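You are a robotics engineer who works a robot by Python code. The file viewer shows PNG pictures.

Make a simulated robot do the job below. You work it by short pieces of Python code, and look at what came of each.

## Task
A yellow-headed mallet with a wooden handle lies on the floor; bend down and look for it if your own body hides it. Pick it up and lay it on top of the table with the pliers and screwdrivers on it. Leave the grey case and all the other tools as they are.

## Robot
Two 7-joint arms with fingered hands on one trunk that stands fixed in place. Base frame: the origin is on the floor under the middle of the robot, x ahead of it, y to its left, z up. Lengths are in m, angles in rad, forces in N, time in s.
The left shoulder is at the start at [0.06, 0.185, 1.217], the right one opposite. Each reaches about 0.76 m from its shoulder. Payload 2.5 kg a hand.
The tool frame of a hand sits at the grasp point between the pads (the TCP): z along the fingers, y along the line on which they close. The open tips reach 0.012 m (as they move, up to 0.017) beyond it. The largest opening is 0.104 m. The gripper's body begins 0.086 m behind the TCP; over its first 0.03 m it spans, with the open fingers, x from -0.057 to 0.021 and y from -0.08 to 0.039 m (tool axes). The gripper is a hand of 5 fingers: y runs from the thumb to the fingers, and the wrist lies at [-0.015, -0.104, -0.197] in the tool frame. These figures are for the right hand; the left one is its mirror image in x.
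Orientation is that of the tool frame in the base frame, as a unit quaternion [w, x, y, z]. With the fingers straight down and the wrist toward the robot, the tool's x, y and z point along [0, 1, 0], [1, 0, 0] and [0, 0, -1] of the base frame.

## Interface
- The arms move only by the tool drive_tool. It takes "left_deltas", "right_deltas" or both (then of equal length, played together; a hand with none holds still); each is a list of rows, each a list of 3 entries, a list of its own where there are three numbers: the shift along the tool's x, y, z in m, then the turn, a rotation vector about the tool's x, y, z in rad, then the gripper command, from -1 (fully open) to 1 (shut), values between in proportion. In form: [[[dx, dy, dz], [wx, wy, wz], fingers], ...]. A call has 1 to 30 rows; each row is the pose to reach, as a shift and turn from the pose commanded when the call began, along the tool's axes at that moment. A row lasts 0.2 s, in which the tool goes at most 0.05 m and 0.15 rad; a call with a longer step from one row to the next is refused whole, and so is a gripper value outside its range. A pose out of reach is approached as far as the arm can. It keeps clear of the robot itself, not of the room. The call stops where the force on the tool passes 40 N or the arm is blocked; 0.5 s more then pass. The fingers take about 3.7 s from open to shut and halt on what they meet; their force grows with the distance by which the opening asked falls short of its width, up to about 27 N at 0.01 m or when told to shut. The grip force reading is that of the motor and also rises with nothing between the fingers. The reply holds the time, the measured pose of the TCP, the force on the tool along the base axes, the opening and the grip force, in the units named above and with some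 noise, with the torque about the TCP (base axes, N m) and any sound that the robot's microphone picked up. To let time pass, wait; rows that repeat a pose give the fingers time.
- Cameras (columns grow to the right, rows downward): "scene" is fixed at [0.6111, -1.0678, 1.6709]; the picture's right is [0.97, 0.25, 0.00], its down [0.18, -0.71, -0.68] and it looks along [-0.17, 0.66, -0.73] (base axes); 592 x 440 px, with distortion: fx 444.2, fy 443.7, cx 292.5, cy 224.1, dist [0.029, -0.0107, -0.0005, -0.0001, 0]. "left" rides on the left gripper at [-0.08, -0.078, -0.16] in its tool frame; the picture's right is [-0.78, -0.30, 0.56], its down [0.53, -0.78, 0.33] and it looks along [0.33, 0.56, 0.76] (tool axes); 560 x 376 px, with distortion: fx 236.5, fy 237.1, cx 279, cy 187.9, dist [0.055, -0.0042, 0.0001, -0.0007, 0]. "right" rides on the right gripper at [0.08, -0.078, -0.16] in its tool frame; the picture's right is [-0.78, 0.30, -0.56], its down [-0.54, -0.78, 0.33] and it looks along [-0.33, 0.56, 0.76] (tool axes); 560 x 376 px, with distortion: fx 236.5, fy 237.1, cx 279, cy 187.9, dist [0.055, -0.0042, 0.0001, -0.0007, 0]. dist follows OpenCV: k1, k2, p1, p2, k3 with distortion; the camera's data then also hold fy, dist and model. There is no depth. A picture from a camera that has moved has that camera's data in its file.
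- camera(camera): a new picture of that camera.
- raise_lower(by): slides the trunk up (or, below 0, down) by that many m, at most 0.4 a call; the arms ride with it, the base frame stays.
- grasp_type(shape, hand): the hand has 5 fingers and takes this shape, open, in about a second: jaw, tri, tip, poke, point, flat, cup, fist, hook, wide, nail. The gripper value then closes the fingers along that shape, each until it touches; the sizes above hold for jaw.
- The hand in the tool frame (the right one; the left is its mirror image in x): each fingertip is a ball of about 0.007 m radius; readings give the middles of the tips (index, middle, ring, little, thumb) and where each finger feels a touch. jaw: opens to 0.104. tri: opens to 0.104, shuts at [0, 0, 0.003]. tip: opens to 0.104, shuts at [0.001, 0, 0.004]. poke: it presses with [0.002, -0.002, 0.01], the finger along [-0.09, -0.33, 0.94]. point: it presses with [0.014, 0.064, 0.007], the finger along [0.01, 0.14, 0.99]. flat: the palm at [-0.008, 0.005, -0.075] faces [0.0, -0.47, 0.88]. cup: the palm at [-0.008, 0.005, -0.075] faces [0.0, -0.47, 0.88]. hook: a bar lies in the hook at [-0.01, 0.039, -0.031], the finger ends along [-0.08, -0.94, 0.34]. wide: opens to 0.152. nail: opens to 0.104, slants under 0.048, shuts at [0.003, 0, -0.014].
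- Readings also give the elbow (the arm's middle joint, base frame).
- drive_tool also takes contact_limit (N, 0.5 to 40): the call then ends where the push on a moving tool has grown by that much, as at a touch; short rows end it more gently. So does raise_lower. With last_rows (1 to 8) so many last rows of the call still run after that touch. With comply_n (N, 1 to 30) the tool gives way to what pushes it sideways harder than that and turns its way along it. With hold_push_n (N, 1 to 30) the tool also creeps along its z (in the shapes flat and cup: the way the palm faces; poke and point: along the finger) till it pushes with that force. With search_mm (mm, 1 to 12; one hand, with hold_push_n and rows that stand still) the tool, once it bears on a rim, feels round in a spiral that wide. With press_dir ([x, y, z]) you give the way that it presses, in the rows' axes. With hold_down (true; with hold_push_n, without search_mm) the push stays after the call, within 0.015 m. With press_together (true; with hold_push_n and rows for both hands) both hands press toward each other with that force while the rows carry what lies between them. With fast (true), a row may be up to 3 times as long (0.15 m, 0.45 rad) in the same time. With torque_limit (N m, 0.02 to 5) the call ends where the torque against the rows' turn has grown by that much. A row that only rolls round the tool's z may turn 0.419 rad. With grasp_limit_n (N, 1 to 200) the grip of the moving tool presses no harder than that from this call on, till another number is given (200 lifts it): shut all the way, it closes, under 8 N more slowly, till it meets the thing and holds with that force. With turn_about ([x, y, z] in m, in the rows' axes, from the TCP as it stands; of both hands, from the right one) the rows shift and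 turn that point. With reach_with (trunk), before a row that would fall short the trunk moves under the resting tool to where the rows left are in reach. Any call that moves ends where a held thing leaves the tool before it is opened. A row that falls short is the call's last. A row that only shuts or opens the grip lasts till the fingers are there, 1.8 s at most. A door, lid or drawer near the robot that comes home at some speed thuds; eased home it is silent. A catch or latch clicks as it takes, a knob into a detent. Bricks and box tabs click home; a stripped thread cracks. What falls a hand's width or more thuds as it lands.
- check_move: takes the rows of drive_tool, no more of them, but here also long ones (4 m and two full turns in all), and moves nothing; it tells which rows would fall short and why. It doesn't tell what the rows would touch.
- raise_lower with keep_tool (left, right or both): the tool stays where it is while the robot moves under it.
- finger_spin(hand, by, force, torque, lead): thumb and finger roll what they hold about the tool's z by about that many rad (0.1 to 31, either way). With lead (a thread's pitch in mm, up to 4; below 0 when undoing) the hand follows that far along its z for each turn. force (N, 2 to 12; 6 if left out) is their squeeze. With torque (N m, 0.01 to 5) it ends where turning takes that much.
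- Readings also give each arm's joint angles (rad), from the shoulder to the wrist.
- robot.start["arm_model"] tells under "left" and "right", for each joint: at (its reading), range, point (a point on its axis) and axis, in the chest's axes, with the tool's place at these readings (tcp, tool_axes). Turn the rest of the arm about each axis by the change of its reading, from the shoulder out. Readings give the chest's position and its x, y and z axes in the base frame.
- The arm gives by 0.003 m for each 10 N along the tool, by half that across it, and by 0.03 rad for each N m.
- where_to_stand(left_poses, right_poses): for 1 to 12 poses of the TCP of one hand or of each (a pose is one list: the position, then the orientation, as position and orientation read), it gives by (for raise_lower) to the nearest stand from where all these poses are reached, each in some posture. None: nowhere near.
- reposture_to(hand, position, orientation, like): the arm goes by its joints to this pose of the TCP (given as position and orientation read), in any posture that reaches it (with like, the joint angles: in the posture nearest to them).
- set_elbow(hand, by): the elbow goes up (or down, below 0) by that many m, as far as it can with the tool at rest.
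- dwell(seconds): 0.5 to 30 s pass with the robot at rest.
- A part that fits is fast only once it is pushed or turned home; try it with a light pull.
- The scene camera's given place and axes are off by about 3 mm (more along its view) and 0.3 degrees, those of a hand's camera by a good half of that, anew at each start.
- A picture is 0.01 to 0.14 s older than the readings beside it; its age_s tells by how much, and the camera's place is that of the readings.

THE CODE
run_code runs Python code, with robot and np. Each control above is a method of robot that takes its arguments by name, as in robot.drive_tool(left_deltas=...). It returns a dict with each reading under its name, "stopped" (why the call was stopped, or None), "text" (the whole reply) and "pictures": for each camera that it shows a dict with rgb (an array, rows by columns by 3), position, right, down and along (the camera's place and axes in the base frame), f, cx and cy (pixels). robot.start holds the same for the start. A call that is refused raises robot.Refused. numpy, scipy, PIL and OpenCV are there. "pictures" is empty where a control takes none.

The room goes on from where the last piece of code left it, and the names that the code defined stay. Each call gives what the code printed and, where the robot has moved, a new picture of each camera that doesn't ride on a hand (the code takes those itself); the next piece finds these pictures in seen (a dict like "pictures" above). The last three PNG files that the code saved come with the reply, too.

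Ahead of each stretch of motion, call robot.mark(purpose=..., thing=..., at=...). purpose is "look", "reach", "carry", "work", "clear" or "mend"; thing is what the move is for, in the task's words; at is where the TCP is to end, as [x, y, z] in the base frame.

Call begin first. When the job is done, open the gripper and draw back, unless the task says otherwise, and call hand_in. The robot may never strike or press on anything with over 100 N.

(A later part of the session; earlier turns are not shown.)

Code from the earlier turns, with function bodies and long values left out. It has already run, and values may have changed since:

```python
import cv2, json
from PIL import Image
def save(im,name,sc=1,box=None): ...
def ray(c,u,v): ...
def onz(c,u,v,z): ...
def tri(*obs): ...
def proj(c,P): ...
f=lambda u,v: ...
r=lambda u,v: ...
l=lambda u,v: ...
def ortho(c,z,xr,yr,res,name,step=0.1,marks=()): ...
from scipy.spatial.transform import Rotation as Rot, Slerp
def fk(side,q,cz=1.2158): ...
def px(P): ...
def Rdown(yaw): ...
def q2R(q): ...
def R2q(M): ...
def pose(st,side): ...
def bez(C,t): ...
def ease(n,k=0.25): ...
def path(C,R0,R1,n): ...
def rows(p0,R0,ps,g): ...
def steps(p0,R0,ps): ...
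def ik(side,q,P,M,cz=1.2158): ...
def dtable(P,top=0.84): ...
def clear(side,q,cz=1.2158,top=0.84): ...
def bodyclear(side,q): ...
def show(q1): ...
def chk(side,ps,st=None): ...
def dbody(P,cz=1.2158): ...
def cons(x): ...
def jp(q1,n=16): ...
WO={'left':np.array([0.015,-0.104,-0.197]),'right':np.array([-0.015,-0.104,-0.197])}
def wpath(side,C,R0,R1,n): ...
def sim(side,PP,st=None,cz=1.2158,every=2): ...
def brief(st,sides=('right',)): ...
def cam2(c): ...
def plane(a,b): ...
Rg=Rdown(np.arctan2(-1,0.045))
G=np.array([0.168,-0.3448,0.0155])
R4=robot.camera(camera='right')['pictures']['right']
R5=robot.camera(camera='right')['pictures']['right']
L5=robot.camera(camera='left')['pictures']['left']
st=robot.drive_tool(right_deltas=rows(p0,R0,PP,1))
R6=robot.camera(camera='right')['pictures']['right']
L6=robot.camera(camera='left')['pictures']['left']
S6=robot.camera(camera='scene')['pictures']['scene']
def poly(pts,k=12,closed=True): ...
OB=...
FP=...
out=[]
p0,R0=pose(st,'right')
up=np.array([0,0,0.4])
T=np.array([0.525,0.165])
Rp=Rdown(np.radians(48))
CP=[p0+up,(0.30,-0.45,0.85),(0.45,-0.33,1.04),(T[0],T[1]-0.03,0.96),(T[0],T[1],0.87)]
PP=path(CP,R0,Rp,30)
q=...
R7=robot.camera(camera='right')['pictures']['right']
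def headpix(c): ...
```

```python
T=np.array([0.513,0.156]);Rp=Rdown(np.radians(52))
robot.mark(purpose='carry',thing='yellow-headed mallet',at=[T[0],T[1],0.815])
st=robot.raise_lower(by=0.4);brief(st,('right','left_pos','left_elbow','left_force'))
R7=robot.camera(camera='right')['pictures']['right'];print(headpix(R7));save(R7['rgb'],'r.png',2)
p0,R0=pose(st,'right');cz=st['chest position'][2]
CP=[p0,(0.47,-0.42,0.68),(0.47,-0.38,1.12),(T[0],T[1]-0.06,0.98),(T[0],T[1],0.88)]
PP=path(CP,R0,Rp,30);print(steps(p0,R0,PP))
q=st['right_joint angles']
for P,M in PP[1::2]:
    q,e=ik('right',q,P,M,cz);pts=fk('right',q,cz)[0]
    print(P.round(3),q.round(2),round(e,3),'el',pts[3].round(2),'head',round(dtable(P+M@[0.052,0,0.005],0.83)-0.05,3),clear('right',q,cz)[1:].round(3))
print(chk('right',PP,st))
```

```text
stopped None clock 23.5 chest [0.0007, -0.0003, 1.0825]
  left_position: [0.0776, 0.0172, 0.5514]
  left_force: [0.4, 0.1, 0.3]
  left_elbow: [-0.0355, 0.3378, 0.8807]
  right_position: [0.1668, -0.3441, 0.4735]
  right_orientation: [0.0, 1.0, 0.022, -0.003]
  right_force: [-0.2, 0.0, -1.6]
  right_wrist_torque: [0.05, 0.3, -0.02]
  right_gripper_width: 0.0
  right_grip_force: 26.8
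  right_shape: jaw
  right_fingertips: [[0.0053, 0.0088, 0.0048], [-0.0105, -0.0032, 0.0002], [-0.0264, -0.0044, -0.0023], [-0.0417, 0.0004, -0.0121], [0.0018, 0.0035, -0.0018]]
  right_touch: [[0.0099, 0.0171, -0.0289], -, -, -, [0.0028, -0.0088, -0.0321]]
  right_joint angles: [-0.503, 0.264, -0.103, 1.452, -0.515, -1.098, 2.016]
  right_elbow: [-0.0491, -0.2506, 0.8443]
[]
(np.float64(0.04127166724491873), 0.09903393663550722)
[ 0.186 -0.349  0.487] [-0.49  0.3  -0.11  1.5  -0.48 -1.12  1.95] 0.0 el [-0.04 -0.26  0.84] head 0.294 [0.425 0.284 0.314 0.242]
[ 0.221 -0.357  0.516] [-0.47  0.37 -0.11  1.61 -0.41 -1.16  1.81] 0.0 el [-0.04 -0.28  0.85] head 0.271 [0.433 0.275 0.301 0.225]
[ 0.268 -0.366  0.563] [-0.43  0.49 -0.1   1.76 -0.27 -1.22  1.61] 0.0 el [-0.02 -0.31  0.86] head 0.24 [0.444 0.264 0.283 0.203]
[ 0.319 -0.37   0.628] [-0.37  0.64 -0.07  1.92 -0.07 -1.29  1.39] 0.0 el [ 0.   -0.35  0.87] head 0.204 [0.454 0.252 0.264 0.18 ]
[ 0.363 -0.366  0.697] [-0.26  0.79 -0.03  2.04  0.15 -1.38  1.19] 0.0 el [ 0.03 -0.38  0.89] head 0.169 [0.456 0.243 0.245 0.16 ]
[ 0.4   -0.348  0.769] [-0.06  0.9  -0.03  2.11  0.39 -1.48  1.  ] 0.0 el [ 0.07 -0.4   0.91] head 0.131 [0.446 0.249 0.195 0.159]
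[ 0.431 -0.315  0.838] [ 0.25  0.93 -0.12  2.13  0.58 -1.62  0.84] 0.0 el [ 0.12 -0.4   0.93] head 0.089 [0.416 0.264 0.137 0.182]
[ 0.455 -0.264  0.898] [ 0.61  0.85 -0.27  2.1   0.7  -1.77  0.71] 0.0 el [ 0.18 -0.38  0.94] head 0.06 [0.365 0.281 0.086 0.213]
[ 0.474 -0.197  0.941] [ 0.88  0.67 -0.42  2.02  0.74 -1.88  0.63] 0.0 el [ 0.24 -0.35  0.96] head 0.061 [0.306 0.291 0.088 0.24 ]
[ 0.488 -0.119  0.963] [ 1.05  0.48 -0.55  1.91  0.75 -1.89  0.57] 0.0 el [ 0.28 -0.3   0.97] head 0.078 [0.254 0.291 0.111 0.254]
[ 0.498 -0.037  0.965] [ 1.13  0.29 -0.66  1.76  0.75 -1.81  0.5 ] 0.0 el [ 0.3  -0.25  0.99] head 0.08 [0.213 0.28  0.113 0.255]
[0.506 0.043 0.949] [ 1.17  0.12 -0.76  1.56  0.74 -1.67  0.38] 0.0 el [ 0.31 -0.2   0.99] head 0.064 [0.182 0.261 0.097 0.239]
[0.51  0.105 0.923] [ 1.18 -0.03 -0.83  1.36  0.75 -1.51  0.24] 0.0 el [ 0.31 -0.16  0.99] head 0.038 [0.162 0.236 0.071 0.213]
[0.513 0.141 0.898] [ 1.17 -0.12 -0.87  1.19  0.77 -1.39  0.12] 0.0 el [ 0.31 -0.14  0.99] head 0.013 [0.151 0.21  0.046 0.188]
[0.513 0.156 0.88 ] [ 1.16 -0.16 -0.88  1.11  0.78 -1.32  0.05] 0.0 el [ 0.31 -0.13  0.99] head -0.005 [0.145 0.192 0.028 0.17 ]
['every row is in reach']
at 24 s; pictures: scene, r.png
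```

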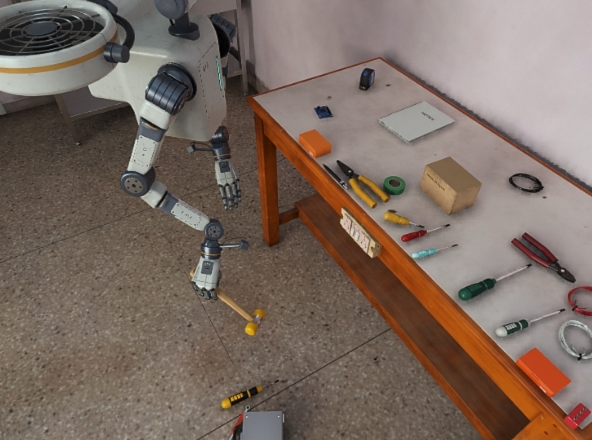

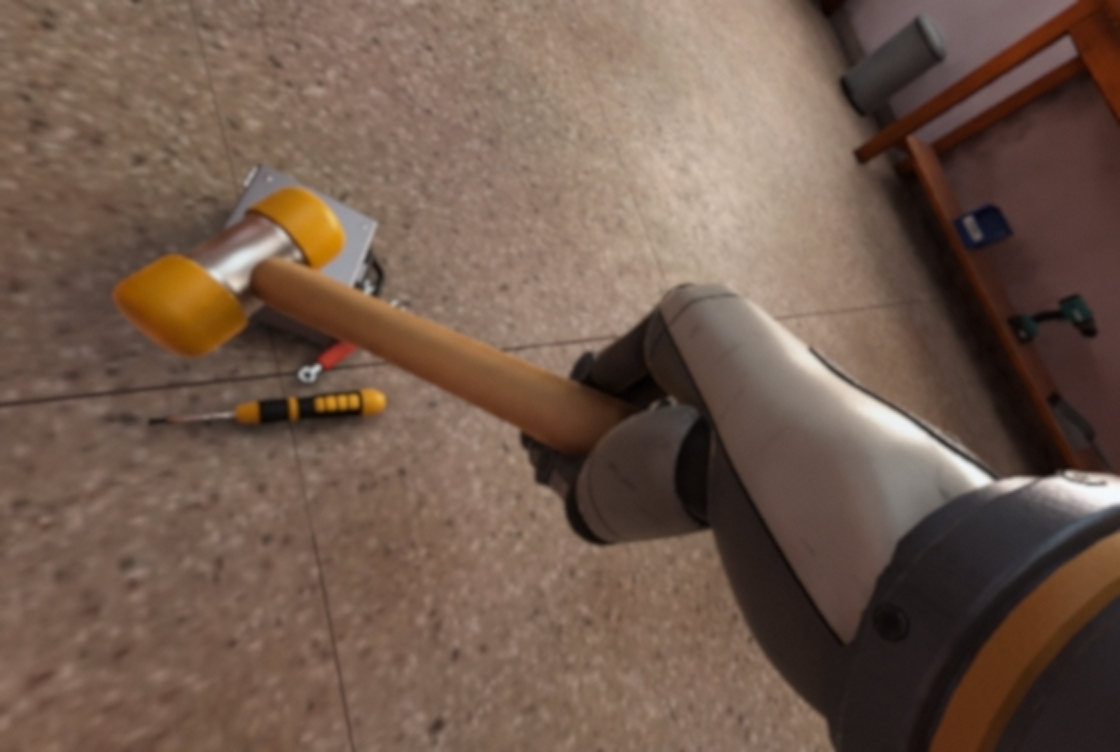

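```python
S7=seen['scene']
g=np.array([-0.57,-0.37,0.73]);g/=np.linalg.norm(g)
k=np.cross(g,[0,0,1]);k/=np.linalg.norm(k)
Rt=R0@Rot.from_rotvec(k*np.arccos(g[2])).as_matrix()
w=p0+R0@WO['right']
PP=wpath('right',[w,w+[0.0,0.01,0.005]],R0,Rt,11)
robot.mark(purpose='mend',thing='yellow-headed mallet',at=PP[-1][0].tolist())
st=robot.drive_tool(right_deltas=rows(p0,R0,PP,1));brief(st)
R8=robot.camera(camera='right')['pictures']['right']
L8=robot.camera(camera='left')['pictures']['left']
S8=robot.camera(camera='scene')['pictures']['scene']
save(R8['rgb'],'r.png',2);save(L8['rgb'],'l.png',2);save(S8['rgb'],'m.png',6,(160,200,340,350))
```

```text
stopped None clock 26.2 chest [0.0004, -0.0011, 1.082]
  right_position: [0.2669, -0.3923, 0.5803]
  right_orientation: [0.191, 0.931, 0.02, 0.311]
  right_force: [-0.7, 0.0, -3.2]
  right_wrist_torque: [0.05, 0.37, -0.02]
  right_gripper_width: 0.0
  right_grip_force: 27.2
  right_shape: jaw
  right_fingertips: [[0.0056, 0.0081, 0.0054], [-0.0105, -0.0032, 0.0002], [-0.0264, -0.0044, -0.0023], [-0.0417, 0.0004, -0.0121], [0.0018, 0.0035, -0.0018]]
  right_touch: [[0.0093, 0.016, -0.0297], -, -, -, [0.0033, -0.0094, -0.0322]]
  right_joint angles: [-0.518, 0.243, -0.108, 1.496, -1.258, -1.073, 2.744]
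  right_elbow: [-0.0526, -0.2465, 0.8434]
  right joints allow a turn about the tool's z of: [2.618, -3.316]
at 26 s; pictures: scene, r.png, l.png, m.png
```

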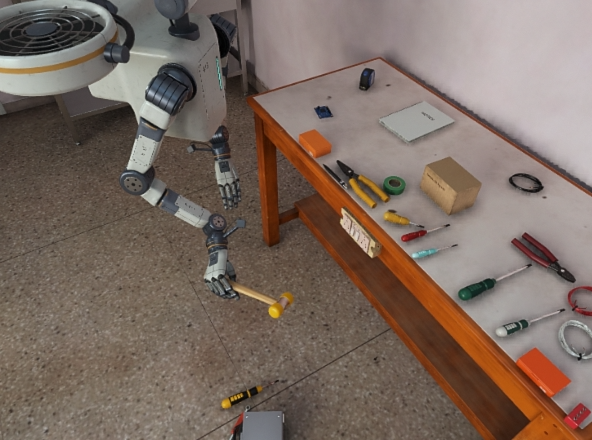

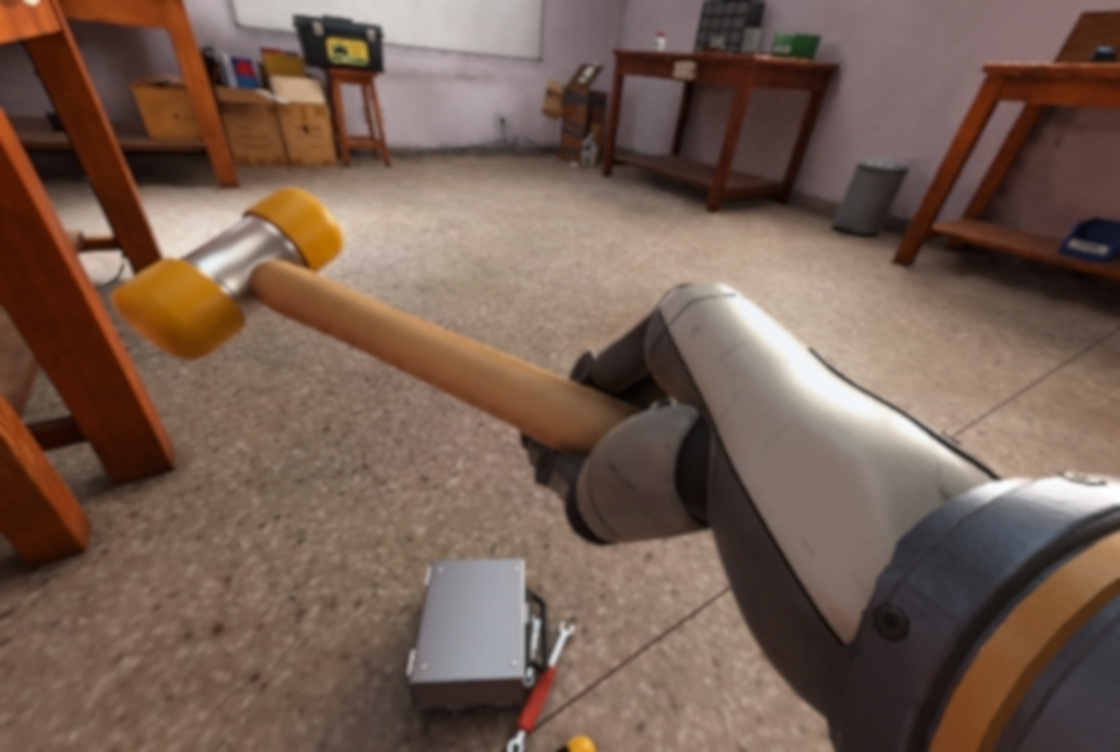

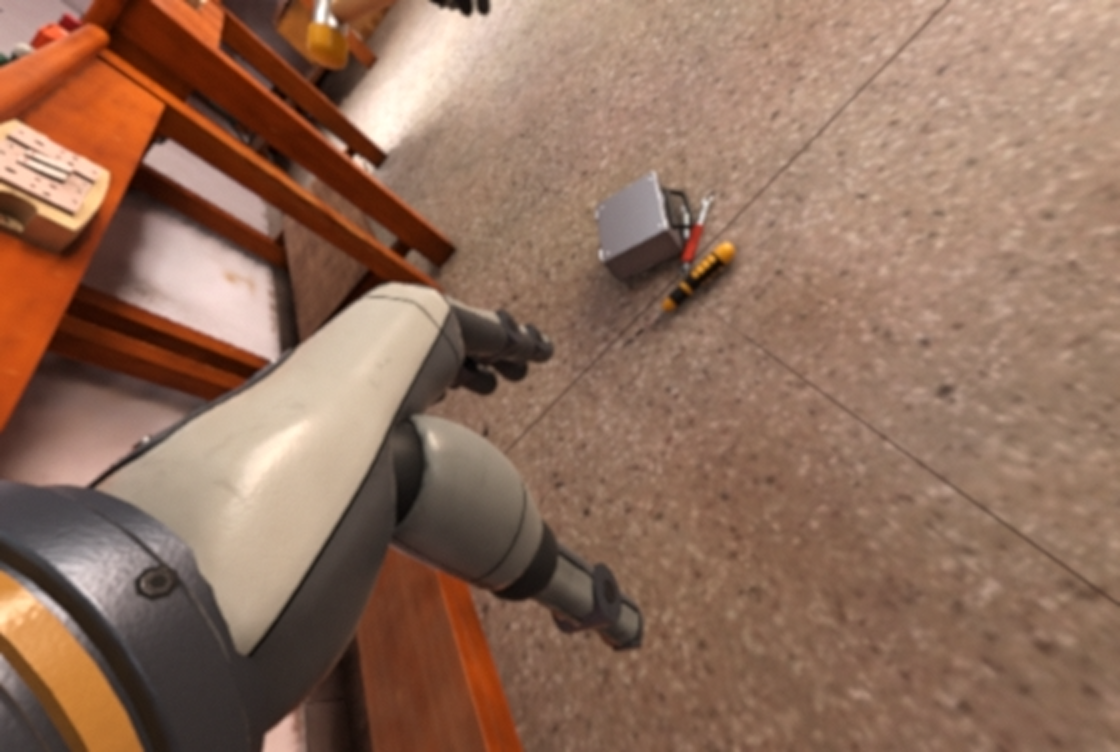

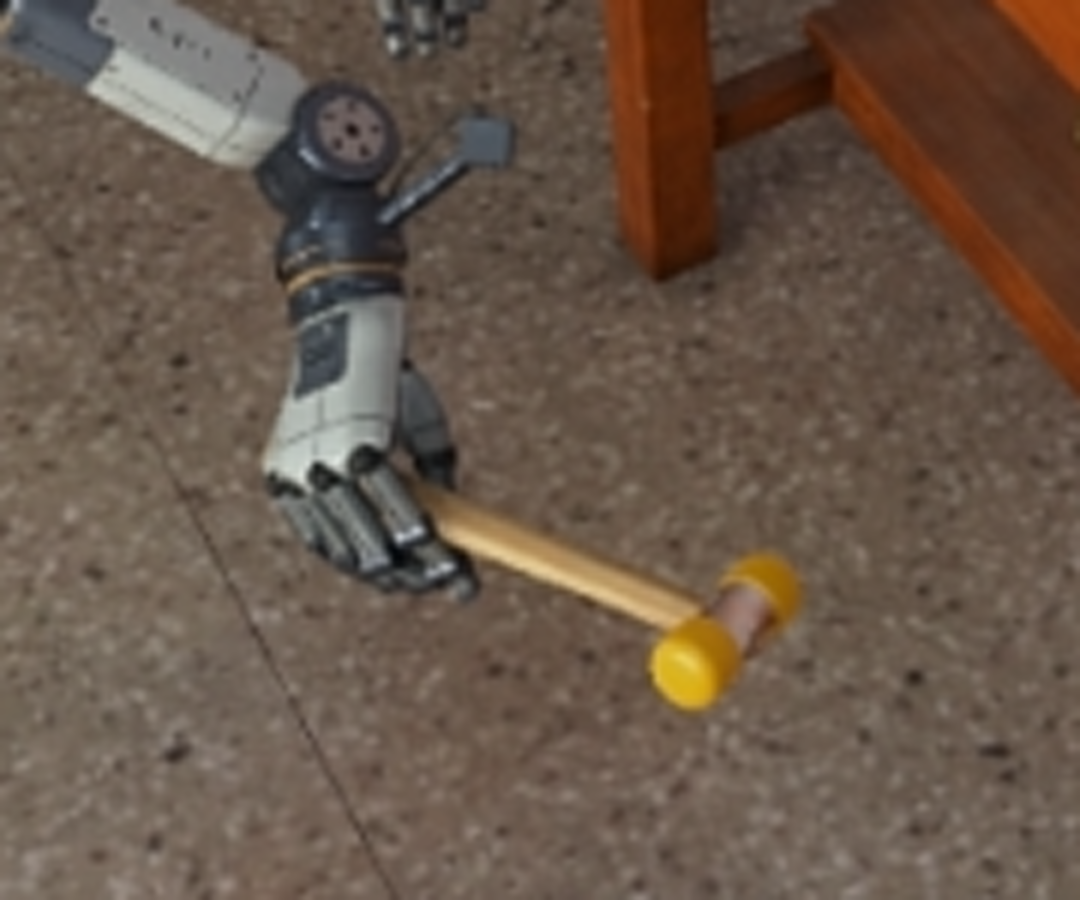

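```python
from scipy.optimize import least_squares
p0,R0=pose(st,'right')
s8=lambda u,v:(S8,160+(u+.5)/6-.5,200+(v+.5)/6-.5)
r8,l8=cam2(R8),cam2(L8)
A,eA=tri(r8(181,306),s8(760,591),l8(328,46));B,eB=tri(r8(295,229),s8(695,663))
print(A,eA,B,eB,np.linalg.norm(A-B))
n1,d1=plane(r8(275,282),r8(580,418));n2,d2=plane(s8(440,512),s8(690,613))
h=np.cross(n1,n2);h/=np.linalg.norm(h);h*=np.sign(h[0])
C=(A+B)/2;a=(B-A)/np.linalg.norm(B-A)
print('world: head',C,'handle dir',h,'head axis',a,a@h)
Ct=R0.T@(C-p0);ht=R0.T@h;at=R0.T@a;at-=ht*(at@ht);at/=np.linalg.norm(at)
print('tool: head',Ct,'h',ht,'a',at,'end',Ct-0.257*ht,'at x=.006',Ct-ht*(Ct[0]-.006)/ht[0])
def mallet_rings(C,h,a):
    u=np.cross(h,a);t=np.linspace(0,2*np.pi,40)[:,None];out=[]
    for d in(-.043,-.018,.018,.043): out.append(C+d*a+.0178*(np.cos(t)*h+np.sin(t)*u))
    for d,w1,w2 in((.02,.012,.009),(.1,.013,.0098),(.18,.014,.0105),(.257,.0145,.011)): out.append(C-d*h+w1*np.cos(t)*a+w2*np.sin(t)*u)
    return out
def overlay(c,rings,name,sc,box=None):
    im=cv2.resize(c['rgb'],None,fx=sc,fy=sc,interpolation=cv2.INTER_CUBIC)
    for rg in rings: cv2.polylines(im,[np.round((proj(c,rg)+.5)*sc-.5).astype('i4')],True,(0,255,255),1)
    if box: im=im[box[1]*sc:box[3]*sc,box[0]*sc:box[2]*sc]
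    Image.fromarray(im).save(name)
rg=mallet_rings(C,h,R0@at)
overlay(R8,rg,'r.png',3,(30,70,400,300));overlay(S8,rg,'m.png',8,(190,240,310,330));overlay(L8,rg,'l.png',8,(130,0,260,60))
```

```text
[ 0.4198 -0.3986  0.6218] [0.0013, 0.0007, 0.0013] [ 0.4055 -0.4543  0.6411] [0.0013, 0.0013] 0.06065863499947881
world: head [ 0.4127 -0.4264  0.6315] handle dir [ 0.9652 -0.2403  0.1032] head axis [-0.2357 -0.9183  0.3182] 0.02595711531238435
tool: head [0.1413 0.0386 0.0597] h [0.7992 0.1819 0.5728] a [-0.1723  0.9824 -0.0716] end [-0.0641 -0.0082 -0.0875] at x=.006 [ 0.006   0.0078 -0.0373]
at 26 s; pictures: r.png, m.png, l.png
```

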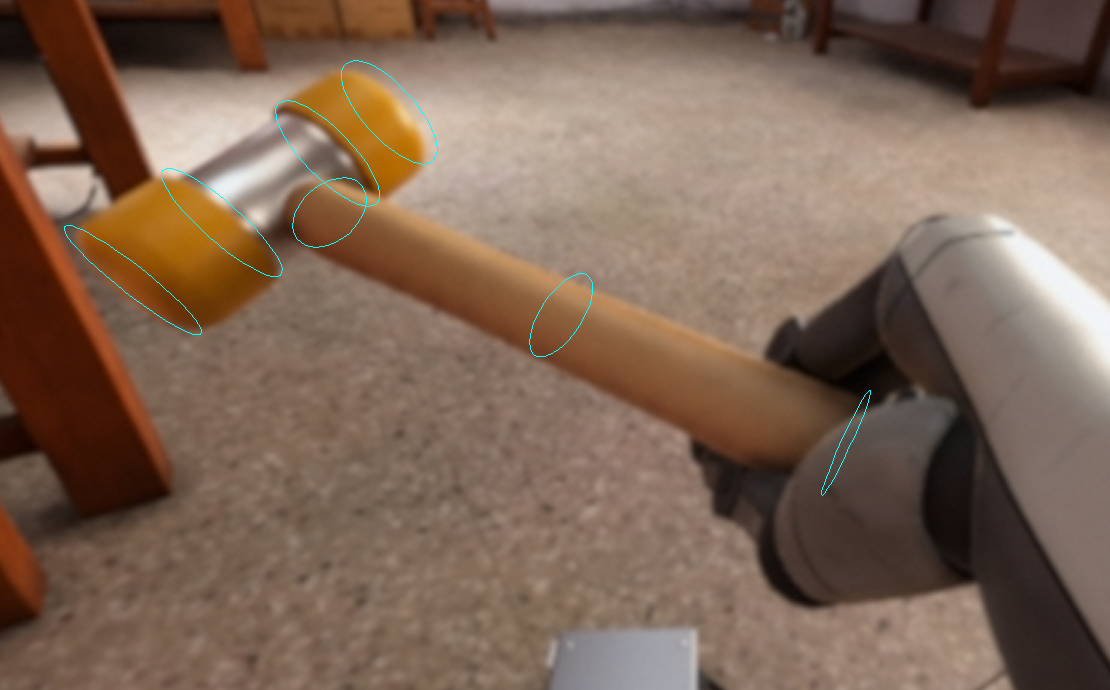

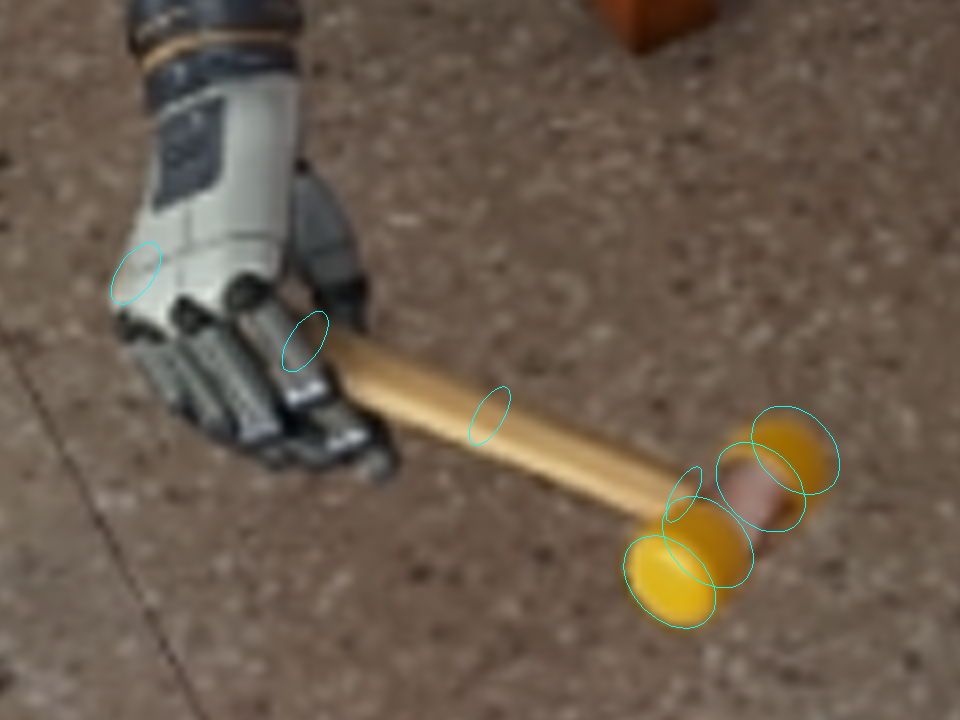

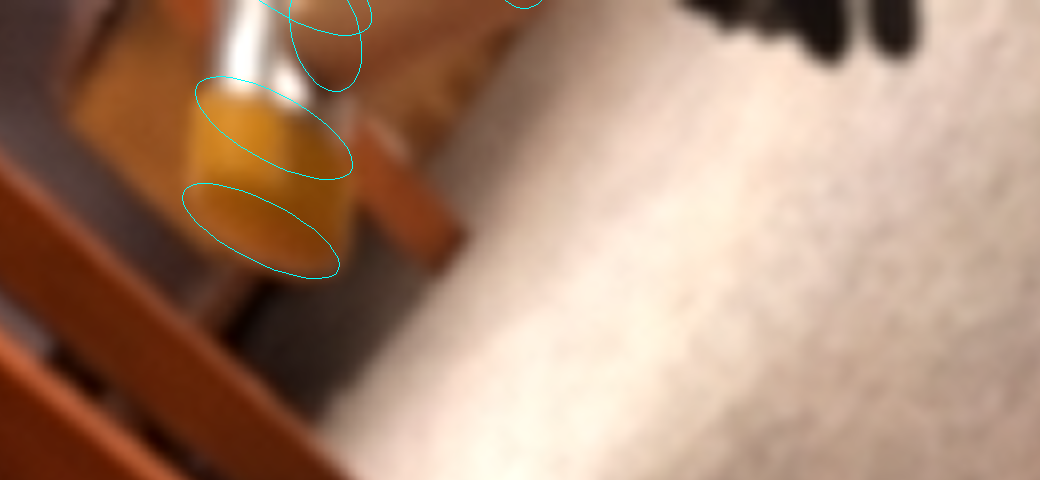

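```python
OB2=np.vstack([OB,poly([(0.468,0.455),(0.503,0.455),(0.52,0.535),(0.48,0.535)])])
ut=np.cross(ht,at);Mt=np.stack([ht,at,ut],1)
def Rm_(az,pitch,roll):
    az,pitch,roll=np.radians([az,pitch,roll])
    h=np.array([np.cos(az)*np.cos(pitch),np.sin(az)*np.cos(pitch),np.sin(pitch)])
    a0=np.array([np.sin(az),-np.cos(az),0]);u0=np.cross(h,a0)
    a=a0*np.cos(roll)-u0*np.sin(roll)
    return np.stack([h,a,np.cross(h,a)],1)@Mt.T
hw=R0@ht;aw=R0@at
e0=np.degrees([np.arctan2(hw[1],hw[0]),np.arcsin(hw[2]),np.arcsin(aw[2]/np.sqrt(1-hw[2]**2))]);print(e0,Rot.from_matrix(R0.T@Rm_(*e0)).magnitude())
FM=np.vstack([poly([(-.019,-.047),(.019,-.047),(.019,.047),(-.019,.047)]),poly([(0,-.014),(0,.014),(-.26,.016),(-.26,-.016)],25)])
tips=np.array([[0.0054,0.0399,0.0035],[-0.0106,0.0399,0.0036],[-0.0261,0.0415,0.0004],[-0.0427,0.0424,-0.0116],[-0.0002,-0.04,0.0033]]+st['right_fingertips'])
ZT=0.796;out=[]
for az in range(75,125,5):
    M=Rm_(az,-15,0);c_,s_=np.cos(np.radians(az)),np.sin(np.radians(az))
    for x in np.arange(0.42,0.56,0.005):
        for y in np.arange(0.22,0.42,0.005):
            P=np.array([x,y,ZT+.018])-M@Ct
            Q=FM@np.array([[c_,s_],[s_,-c_]])+[x,y];d=np.linalg.norm(Q[:,None]-OB2[None],axis=2).min()
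            d2=np.linalg.norm((P+tips@M.T)[:,None,:2]-OB2[None],axis=2).min()-.01
            w=np.linalg.norm(P+M@WO['right']-[0.06,-0.185,1.082])
            if w<0.5: out.append((round(min(d,d2),3),az,round(x,3),round(y,3),round(w,3)))
print(np.array(sorted(out)[::-1][:6]))
_,AZ,hx,hy,_=sorted(out)[-1]
Rp=Rm_(AZ,-15,0);Pp=np.array([hx,hy,ZT+.018])-Rp@Ct
print('place TCP',Pp,'tip heights',(Pp+tips@Rp.T)[:,2]-ZT-.007)
def sm(x): x=np.clip(x,0,1);return x*x*(3-2*x)
Pm=np.array([0.44,-0.28,0.935])
n1_,n2_=22,26
P1=[(P,Rm_(e0[0]+(48-e0[0])*e,e0[1],e0[2])) for (P,_),e in zip(path([p0,(0.39,-0.45,0.70),(0.42,-0.38,0.91),Pm],R0,R0,n1_),ease(n1_))]
P2=[(P,Rm_(48+(AZ-48)*min(1,e/0.95),e0[1]+(-15-e0[1])*sm((e-.6)/.4),e0[2]*(1-sm((e-.55)/.45)))) for (P,_),e in zip(path([Pm,(0.47,-0.12,0.96),(Pp[0],Pp[1]-.03,0.95),Pp+[0,0,0.035]],R0,R0,n2_),ease(n2_))]
print(steps(p0,R0,P1),steps(*P1[-1],P2))
q=st['right_joint angles']
for P,M in (P1+P2)[1::2]:
    q,e=ik('right',q,P,M,cz);pts=fk('right',q,cz)[0]
    hd=min(dtable(P+M@(Ct+k*at),0.83) for k in(-.04,.04))-0.02
    print(P.round(3),q.round(2),round(e,3),'el',pts[3].round(2),'head',round(hd,3),clear('right',q,cz,0.83)[1:].round(3))
print(chk('right',(P1+P2)[1::2]+[(Pp-[0,0,.01],Rp)],st))
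```

```text
[-13.9809   5.9232  18.4995] 8.326672684688674e-17
[[ 0.055 95.     0.49   0.345  0.452]
 [ 0.053 95.     0.49   0.35   0.455]
 [ 0.053 95.     0.49   0.34   0.45 ]
 [ 0.053 95.     0.485  0.35   0.451]
 [ 0.052 95.     0.495  0.335  0.451]
 [ 0.052 95.     0.495  0.33   0.448]]
place TCP [0.4945 0.187  0.8208] tip heights [0.0161 0.0105 0.008  0.0135 0.0149 0.0146 0.014  0.0108 0.0146 0.0201]
(np.float64(0.024911329897620106), 0.060010831910736556) (np.float64(0.02340091087615864), 0.08838293304315159)
[ 0.278 -0.397  0.592] [-0.53  0.28 -0.1   1.54 -1.22 -1.04  2.7 ] 0.0 el [-0.05 -0.26  0.85] head 0.217 [0.429 0.286 0.279 0.245]
[ 0.3   -0.406  0.617] [-0.56  0.35 -0.07  1.65 -1.14 -0.98  2.59] 0.0 el [-0.06 -0.28  0.86] head 0.198 [0.445 0.293 0.272 0.246]
[ 0.328 -0.412  0.657] [-0.6   0.46 -0.02  1.8  -0.99 -0.91  2.45] 0.0 el [-0.06 -0.31  0.87] head 0.173 [0.468 0.301 0.262 0.246]
[ 0.352 -0.413  0.7  ] [-0.64  0.6   0.04  1.94 -0.81 -0.87  2.32] 0.0 el [-0.06 -0.34  0.89] head 0.148 [0.492 0.308 0.251 0.245]
[ 0.373 -0.407  0.745] [-0.7   0.75  0.12  2.07 -0.62 -0.85  2.23] 0.0 el [-0.05 -0.37  0.92] head 0.123 [0.514 0.313 0.239 0.247]
[ 0.391 -0.396  0.79 ] [-0.79  0.91  0.25  2.18 -0.44 -0.82  2.17] 0.0 el [-0.04 -0.4   0.95] head 0.098 [0.535 0.32  0.226 0.256]
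[ 0.406 -0.379  0.835] [-0.91  1.04  0.43  2.27 -0.24 -0.79  2.11] 0.0 el [-0.03 -0.42  0.99] head 0.083 [0.55  0.328 0.212 0.268]
[ 0.419 -0.355  0.876] [-1.02  1.14  0.65  2.34 -0.03 -0.74  2.  ] 0.0 el [-0.02 -0.44  1.02] head 0.089 [0.558 0.335 0.196 0.282]
[ 0.43  -0.323  0.912] [-1.08  1.22  0.83  2.39  0.18 -0.73  1.89] 0.0 el [-0.   -0.44  1.03] head 0.107 [0.559 0.338 0.183 0.293]
[ 0.437 -0.295  0.93 ] [-1.08  1.29  0.88  2.41  0.28 -0.73  1.85] 0.0 el [ 0.01 -0.45  1.04] head 0.119 [0.555 0.335 0.173 0.296]
[ 0.44  -0.28   0.935] [-1.07  1.33  0.89  2.42  0.3  -0.73  1.85] 0.0 el [ 0.02 -0.45  1.05] head 0.124 [0.552 0.331 0.166 0.294]
[ 0.443 -0.266  0.937] [-1.06  1.38  0.87  2.43  0.29 -0.75  1.89] 0.0 el [ 0.03 -0.45  1.05] head 0.126 [0.547 0.325 0.159 0.29 ]
[ 0.447 -0.238  0.941] [-1.04  1.48  0.84  2.45  0.25 -0.78  1.98] 0.0 el [ 0.06 -0.46  1.07] head 0.129 [0.538 0.312 0.145 0.282]
[ 0.454 -0.196  0.944] [-1.04  1.66  0.82  2.45  0.2  -0.83  2.13] 0.0 el [ 0.1  -0.45  1.09] head 0.133 [0.52  0.293 0.126 0.269]
[ 0.46  -0.149  0.946] [-1.08  1.86  0.84  2.44  0.16 -0.87  2.27] 0.0 el [ 0.15 -0.44  1.11] head 0.135 [0.494 0.271 0.108 0.257]
[ 0.466 -0.103  0.947] [-1.13  2.05  0.89  2.4   0.15 -0.9   2.37] 0.0 el [ 0.19 -0.42  1.13] head 0.135 [0.465 0.25  0.086 0.244]
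[ 0.472 -0.056  0.945] [-1.15  2.23  0.92  2.34  0.14 -0.9   2.45] 0.0 el [ 0.23 -0.39  1.14] head 0.134 [0.435 0.227 0.059 0.232]
[ 0.477 -0.01   0.941] [-1.15  2.42  0.92  2.26  0.13 -0.88  2.55] 0.0 el [ 0.26 -0.35  1.16] head 0.13 [0.409 0.205 0.04  0.221]
[0.482 0.036 0.935] [-1.15  2.57  0.93  2.14  0.18 -0.8   2.59] 0.008 el [ 0.28 -0.32  1.17] head 0.123 [0.389 0.19  0.04  0.219]
[0.486 0.082 0.926] [-1.15  2.57  1.06  1.98  0.48 -0.7   2.32] 0.085 el [ 0.28 -0.32  1.17] head 0.104 [0.39  0.213 0.07  0.251]
[0.49  0.126 0.911] [-1.15  2.57  1.15  1.82  0.85 -0.69  1.98] 0.171 el [ 0.28 -0.32  1.17] head 0.073 [0.391 0.241 0.094 0.279]
[0.493 0.162 0.889] [-1.15  2.57  1.18  1.72  1.05 -0.71  1.78] 0.246 el [ 0.28 -0.32  1.17] head 0.038 [0.392 0.256 0.105 0.29 ]
[0.494 0.181 0.868] [-1.15  2.57  1.16  1.69  1.05 -0.71  1.78] 0.288 el [ 0.28 -0.32  1.17] head 0.012 [0.391 0.255 0.103 0.288]
[0.495 0.187 0.856] [-1.15  2.57  1.15  1.69  1.01 -0.71  1.83] 0.303 el [ 0.28 -0.32  1.17] head -0.001 [0.391 0.25  0.099 0.284]
['right hand would fall short: row 19, 20, 21, 22, 23, 24, 25 (row 19: joint 1, 2 at its end (1 is at the shoulder); short by 0.005 m and 0.0 rad; another posture of the arm reaches the last pose; with reach_with the robot looks for a place from which the rows are in reach)']
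at 26 s; pictures: scene
```

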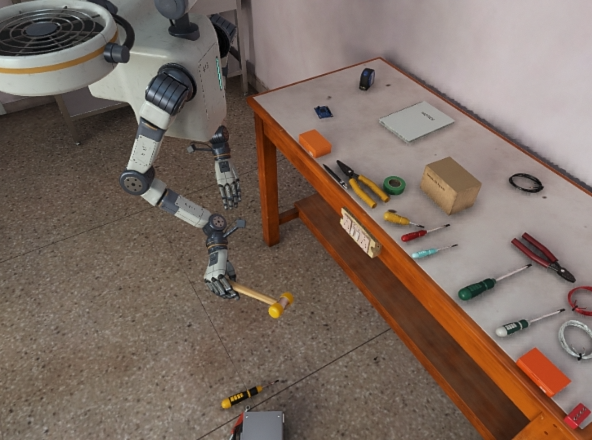

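```python
w0=p0+R0@WO['right'];wp=Pp+Rp@WO['right'];print(w0,wp)
def plan(wm,azm,c1,c2):
    P1=[]
    for (W,_),e in zip(path([w0,c1,wm],R0,R0,n1_),ease(n1_)):
        M=Rm_(e0[0]+(azm-e0[0])*e**2,e0[1],e0[2]-6*e);P1.append((W-M@WO['right'],M))
    P2=[]
    for (W,_),e in zip(path([wm,c2,wp+[0,-0.02,0.08],wp+[0,0,0.035]],R0,R0,n2_),ease(n2_)):
        M=Rm_(azm+(AZ-azm)*(1-(1-e)**1.3),e0[1]+(-15-e0[1])*sm((e-.55)/.45),(e0[2]-6)*(1-sm((e-.3)/.7)));P2.append((W-M@WO['right'],M))
    return P1,P2
n1_,n2_=22,28
P1,P2=plan(np.array([0.31,-0.26,1.05]),15,(0.31,-0.28,0.80),(0.33,-0.2,1.10))
print(steps(p0,R0,P1),steps(*P1[-1],P2))
q=st['right_joint angles']
for P,M in (P1+P2)[1::2]:
    q,e=ik('right',q,P,M,cz);pts=fk('right',q,cz)[0]
    hd=min(dtable(P+M@(Ct+k*at),0.83) for k in(-.04,.04))-0.02
    print(P.round(3),q.round(2),round(e,3),'el',pts[3].round(2),'head',(P+M@Ct).round(2),round(hd,3),clear('right',q,cz,0.83)[1:4].round(3))
print(chk('right',(P1+P2)[1::2]+[(Pp-[0,0,.01],Rp)],st))
```

```text
[ 0.1477 -0.2307  0.678 ] [0.4181 0.0794 1.0009]
(np.float64(0.02557742898323692), 0.04702985066677471) (np.float64(0.03027672400438476), 0.07572617384840735)
[ 0.279 -0.395  0.589] [-0.5   0.25 -0.09  1.53 -1.22 -1.07  2.69] 0.0 el [-0.05 -0.25  0.84] head [ 0.43 -0.43  0.64] 0.219 [0.42  0.276 0.275]
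[ 0.305 -0.401  0.61 ] [-0.47  0.27 -0.07  1.6  -1.14 -1.06  2.57] 0.0 el [-0.04 -0.25  0.84] head [ 0.45 -0.43  0.66] 0.204 [0.418 0.264 0.261]
[ 0.339 -0.406  0.642] [-0.42  0.3  -0.04  1.7  -1.02 -1.07  2.39] 0.0 el [-0.03 -0.26  0.84] head [ 0.49 -0.44  0.69] 0.182 [0.414 0.248 0.241]
[ 0.371 -0.408  0.678] [-0.36  0.33 -0.01  1.8  -0.89 -1.1   2.22] 0.0 el [-0.01 -0.27  0.84] head [ 0.52 -0.43  0.73] 0.157 [0.41  0.234 0.22 ]
[ 0.401 -0.405  0.718] [-0.3   0.38  0.    1.9  -0.75 -1.15  2.06] 0.0 el [ 0.01 -0.28  0.84] head [ 0.55 -0.43  0.77] 0.131 [0.406 0.222 0.199]
[ 0.426 -0.399  0.76 ] [-0.23  0.43  0.02  2.   -0.62 -1.21  1.9 ] 0.0 el [ 0.02 -0.3   0.84] head [ 0.58 -0.41  0.81] 0.103 [0.402 0.213 0.179]
[ 0.448 -0.388  0.804] [-0.14  0.48  0.03  2.08 -0.47 -1.29  1.76] 0.0 el [ 0.05 -0.31  0.84] head [ 0.6  -0.39  0.85] 0.075 [0.396 0.215 0.159]
[ 0.466 -0.374  0.849] [-0.03  0.54  0.03  2.16 -0.33 -1.37  1.63] 0.0 el [ 0.07 -0.32  0.85] head [ 0.62 -0.37  0.9 ] 0.069 [0.386 0.227 0.139]
[ 0.48  -0.355  0.893] [ 0.1   0.58  0.03  2.22 -0.18 -1.47  1.51] 0.0 el [ 0.1  -0.33  0.86] head [ 0.63 -0.33  0.94] 0.091 [0.374 0.248 0.13 ]
[ 0.488 -0.339  0.925] [ 0.2   0.61  0.03  2.25 -0.07 -1.54  1.44] 0.0 el [ 0.12 -0.34  0.87] head [ 0.63 -0.31  0.98] 0.118 [0.363 0.266 0.134]
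[ 0.491 -0.331  0.94 ] [ 0.26  0.62  0.03  2.26 -0.02 -1.58  1.41] 0.0 el [ 0.13 -0.34  0.87] head [ 0.64 -0.29  0.99] 0.132 [0.357 0.276 0.14 ]
[ 0.496 -0.315  0.945] [ 0.3   0.61 -0.01  2.26  0.   -1.59  1.39] 0.0 el [ 0.14 -0.34  0.88] head [ 0.64 -0.27  1.  ] 0.138 [0.349 0.274 0.135]
[ 0.507 -0.282  0.953] [ 0.37  0.58 -0.08  2.26  0.03 -1.6   1.36] 0.0 el [ 0.16 -0.33  0.88] head [ 0.65 -0.23  1.  ] 0.145 [0.333 0.269 0.126]
[ 0.52  -0.231  0.96 ] [ 0.47  0.53 -0.19  2.24  0.06 -1.59  1.33] 0.0 el [ 0.18 -0.32  0.88] head [ 0.65 -0.16  1.01] 0.153 [0.308 0.259 0.116]
[ 0.531 -0.172  0.965] [ 0.55  0.46 -0.3   2.2   0.09 -1.58  1.29] 0.0 el [ 0.21 -0.3   0.88] head [ 0.65 -0.08  1.02] 0.158 [0.279 0.247 0.09 ]
[ 0.538 -0.114  0.968] [ 0.62  0.38 -0.39  2.14  0.12 -1.54  1.26] 0.0 el [ 0.22 -0.28  0.89] head [ 0.64 -0.01  1.02] 0.161 [0.252 0.235 0.075]
[ 0.54  -0.056  0.967] [ 0.68  0.29 -0.47  2.08  0.16 -1.5   1.23] 0.0 el [ 0.24 -0.25  0.89] head [0.63 0.07 1.02] 0.161 [0.226 0.224 0.073]
[0.537 0.    0.964] [ 0.72  0.21 -0.54  1.99  0.21 -1.45  1.19] 0.0 el [ 0.25 -0.23  0.89] head [0.61 0.13 1.01] 0.158 [0.203 0.214 0.071]
[0.53  0.052 0.957] [ 0.76  0.12 -0.6   1.9   0.27 -1.41  1.16] 0.0 el [ 0.26 -0.21  0.9 ] head [0.59 0.19 1.01] 0.151 [0.182 0.206 0.066]
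[0.519 0.094 0.94 ] [ 0.81  0.05 -0.66  1.79  0.33 -1.4   1.1 ] 0.0 el [ 0.27 -0.19  0.91] head [0.56 0.24 0.98] 0.126 [0.166 0.2   0.055]
[0.507 0.125 0.918] [ 0.86 -0.01 -0.72  1.67  0.39 -1.41  1.03] 0.0 el [ 0.27 -0.17  0.92] head [0.53 0.28 0.94] 0.09 [0.153 0.194 0.041]
[0.499 0.148 0.895] [ 0.91 -0.07 -0.78  1.53  0.43 -1.42  0.95] 0.0 el [ 0.28 -0.15  0.93] head [0.51 0.31 0.9 ] 0.052 [0.143 0.187 0.026]
[0.496 0.167 0.876] [ 0.94 -0.13 -0.83  1.41  0.44 -1.39  0.89] 0.0 el [ 0.28 -0.13  0.94] head [0.5  0.33 0.87] 0.023 [0.136 0.178 0.013]
[0.495 0.181 0.864] [ 0.95 -0.17 -0.85  1.33  0.45 -1.35  0.86] 0.0 el [ 0.28 -0.12  0.94] head [0.49 0.34 0.86] 0.007 [0.132 0.168 0.002]
[0.495 0.187 0.856] [ 0.95 -0.18 -0.87  1.29  0.44 -1.32  0.84] 0.0 el [ 0.28 -0.12  0.94] head [0.49 0.34 0.85] -0.001 [ 0.13   0.161 -0.006]
['every row is in reach']
at 26 s; pictures: scene
```

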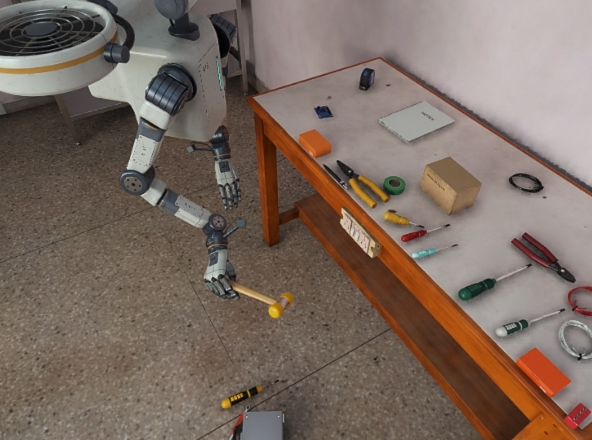

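```python
def headpix(c):
    h=cv2.cvtColor(c['rgb'],cv2.COLOR_RGB2HSV);m=((h[...,1]>190)&(h[...,0]>14)&(h[...,0]<28)&(h[...,2]>70)).astype('u1')
    m[:85]=0;m[190:]=0;m[:,:45]=0;m[:,185:]=0
    k,lab,stt,cen=cv2.connectedComponentsWithStats(m);return [(cen[i].round(1).tolist(),int(stt[i,4])) for i in range(1,k) if stt[i,4]>300]
ref=headpix(R8);print(ref)
def held(c):
    hp=headpix(c);print(hp)
    return len(hp)>0 and all(min(np.linalg.norm(np.array(a[0])-b[0]) for b in hp)<5 for a in ref)
robot.mark(purpose='carry',thing='yellow-headed mallet',at=Pp.tolist())
st=robot.drive_tool(right_deltas=rows(p0,R0,P1,1));brief(st)
R9=robot.camera(camera='right')['pictures']['right'];save(R9['rgb'],'r0.png',2)
if st['stopped'] is None and held(R9):
    c=chk('right',P2,st);print(c)
    if c==['every row is in reach']:
        p1,R1=pose(st,'right')
        st=robot.drive_tool(right_deltas=rows(p1,R1,P2,1));brief(st)
        R10=robot.camera(camera='right')['pictures']['right'];save(R10['rgb'],'r.png',2);print(held(R10))
        S10=robot.camera(camera='scene')['pictures']['scene'];save(S10['rgb'],'m.png',5,(240,20,480,200))
```

```text
[([151.1, 113.3], 802), ([90.9, 152.2], 1575)]
stopped None clock 31.1 chest [0.0006, -0.001, 1.0818]
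  right_position: [0.4909, -0.331, 0.9383]
  right_orientation: [0.059, 0.904, 0.241, 0.349]
  right_force: [-1.0, 0.0, -3.2]
  right_wrist_torque: [-0.13, 0.35, 0.01]
  right_gripper_width: 0.0
  right_grip_force: 27.1
  right_shape: jaw
  right_fingertips: [[0.0062, 0.0094, 0.0067], [-0.0096, -0.0031, 0.0], [-0.0264, -0.0044, -0.0023], [-0.0417, 0.0004, -0.0121], [0.0018, 0.0035, -0.0018]]
  right_touch: [[0.0096, 0.016, -0.0298], -, -, -, [0.0028, -0.0083, -0.0319]]
  right_joint angles: [0.257, 0.613, 0.021, 2.257, -0.028, -1.574, 1.405]
  right_elbow: [0.1348, -0.3419, 0.8749]
  right joints allow a turn about the tool's z of: [3.665, -1.396]
[([151.8, 113.0], 803), ([90.2, 152.5], 1690)]
['every row is in reach']
stopped None clock 37.2 chest [0.0005, -0.0008, 1.0819]
  right_position: [0.4948, 0.1883, 0.857]
  right_orientation: [-0.143, 0.596, 0.783, 0.104]
  right_force: [-0.4, 0.2, -3.7]
  right_wrist_torque: [-0.42, 0.03, 0.01]
  right_gripper_width: 0.0
  right_grip_force: 26.7
  right_shape: jaw
  right_fingertips: [[0.0074, 0.0092, 0.0054], [-0.01, -0.0046, 0.0003], [-0.0264, -0.0044, -0.0023], [-0.0417, 0.0004, -0.0121], [0.0018, 0.0035, -0.0018]]
  right_touch: [[0.0106, 0.0161, -0.0297], -, -, -, [0.0047, -0.0088, -0.0326]]
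  right_joint angles: [1.178, -0.052, -1.201, 1.295, 0.721, -1.178, 1.089]
  right_elbow: [0.3117, -0.1511, 0.9853]
  right joints allow a turn about the tool's z of: [0.873, -1.396]
[([150.8, 112.0], 870), ([88.6, 153.2], 1963)]
True
at 37 s; pictures: scene, r0.png, r.png, m.png
```

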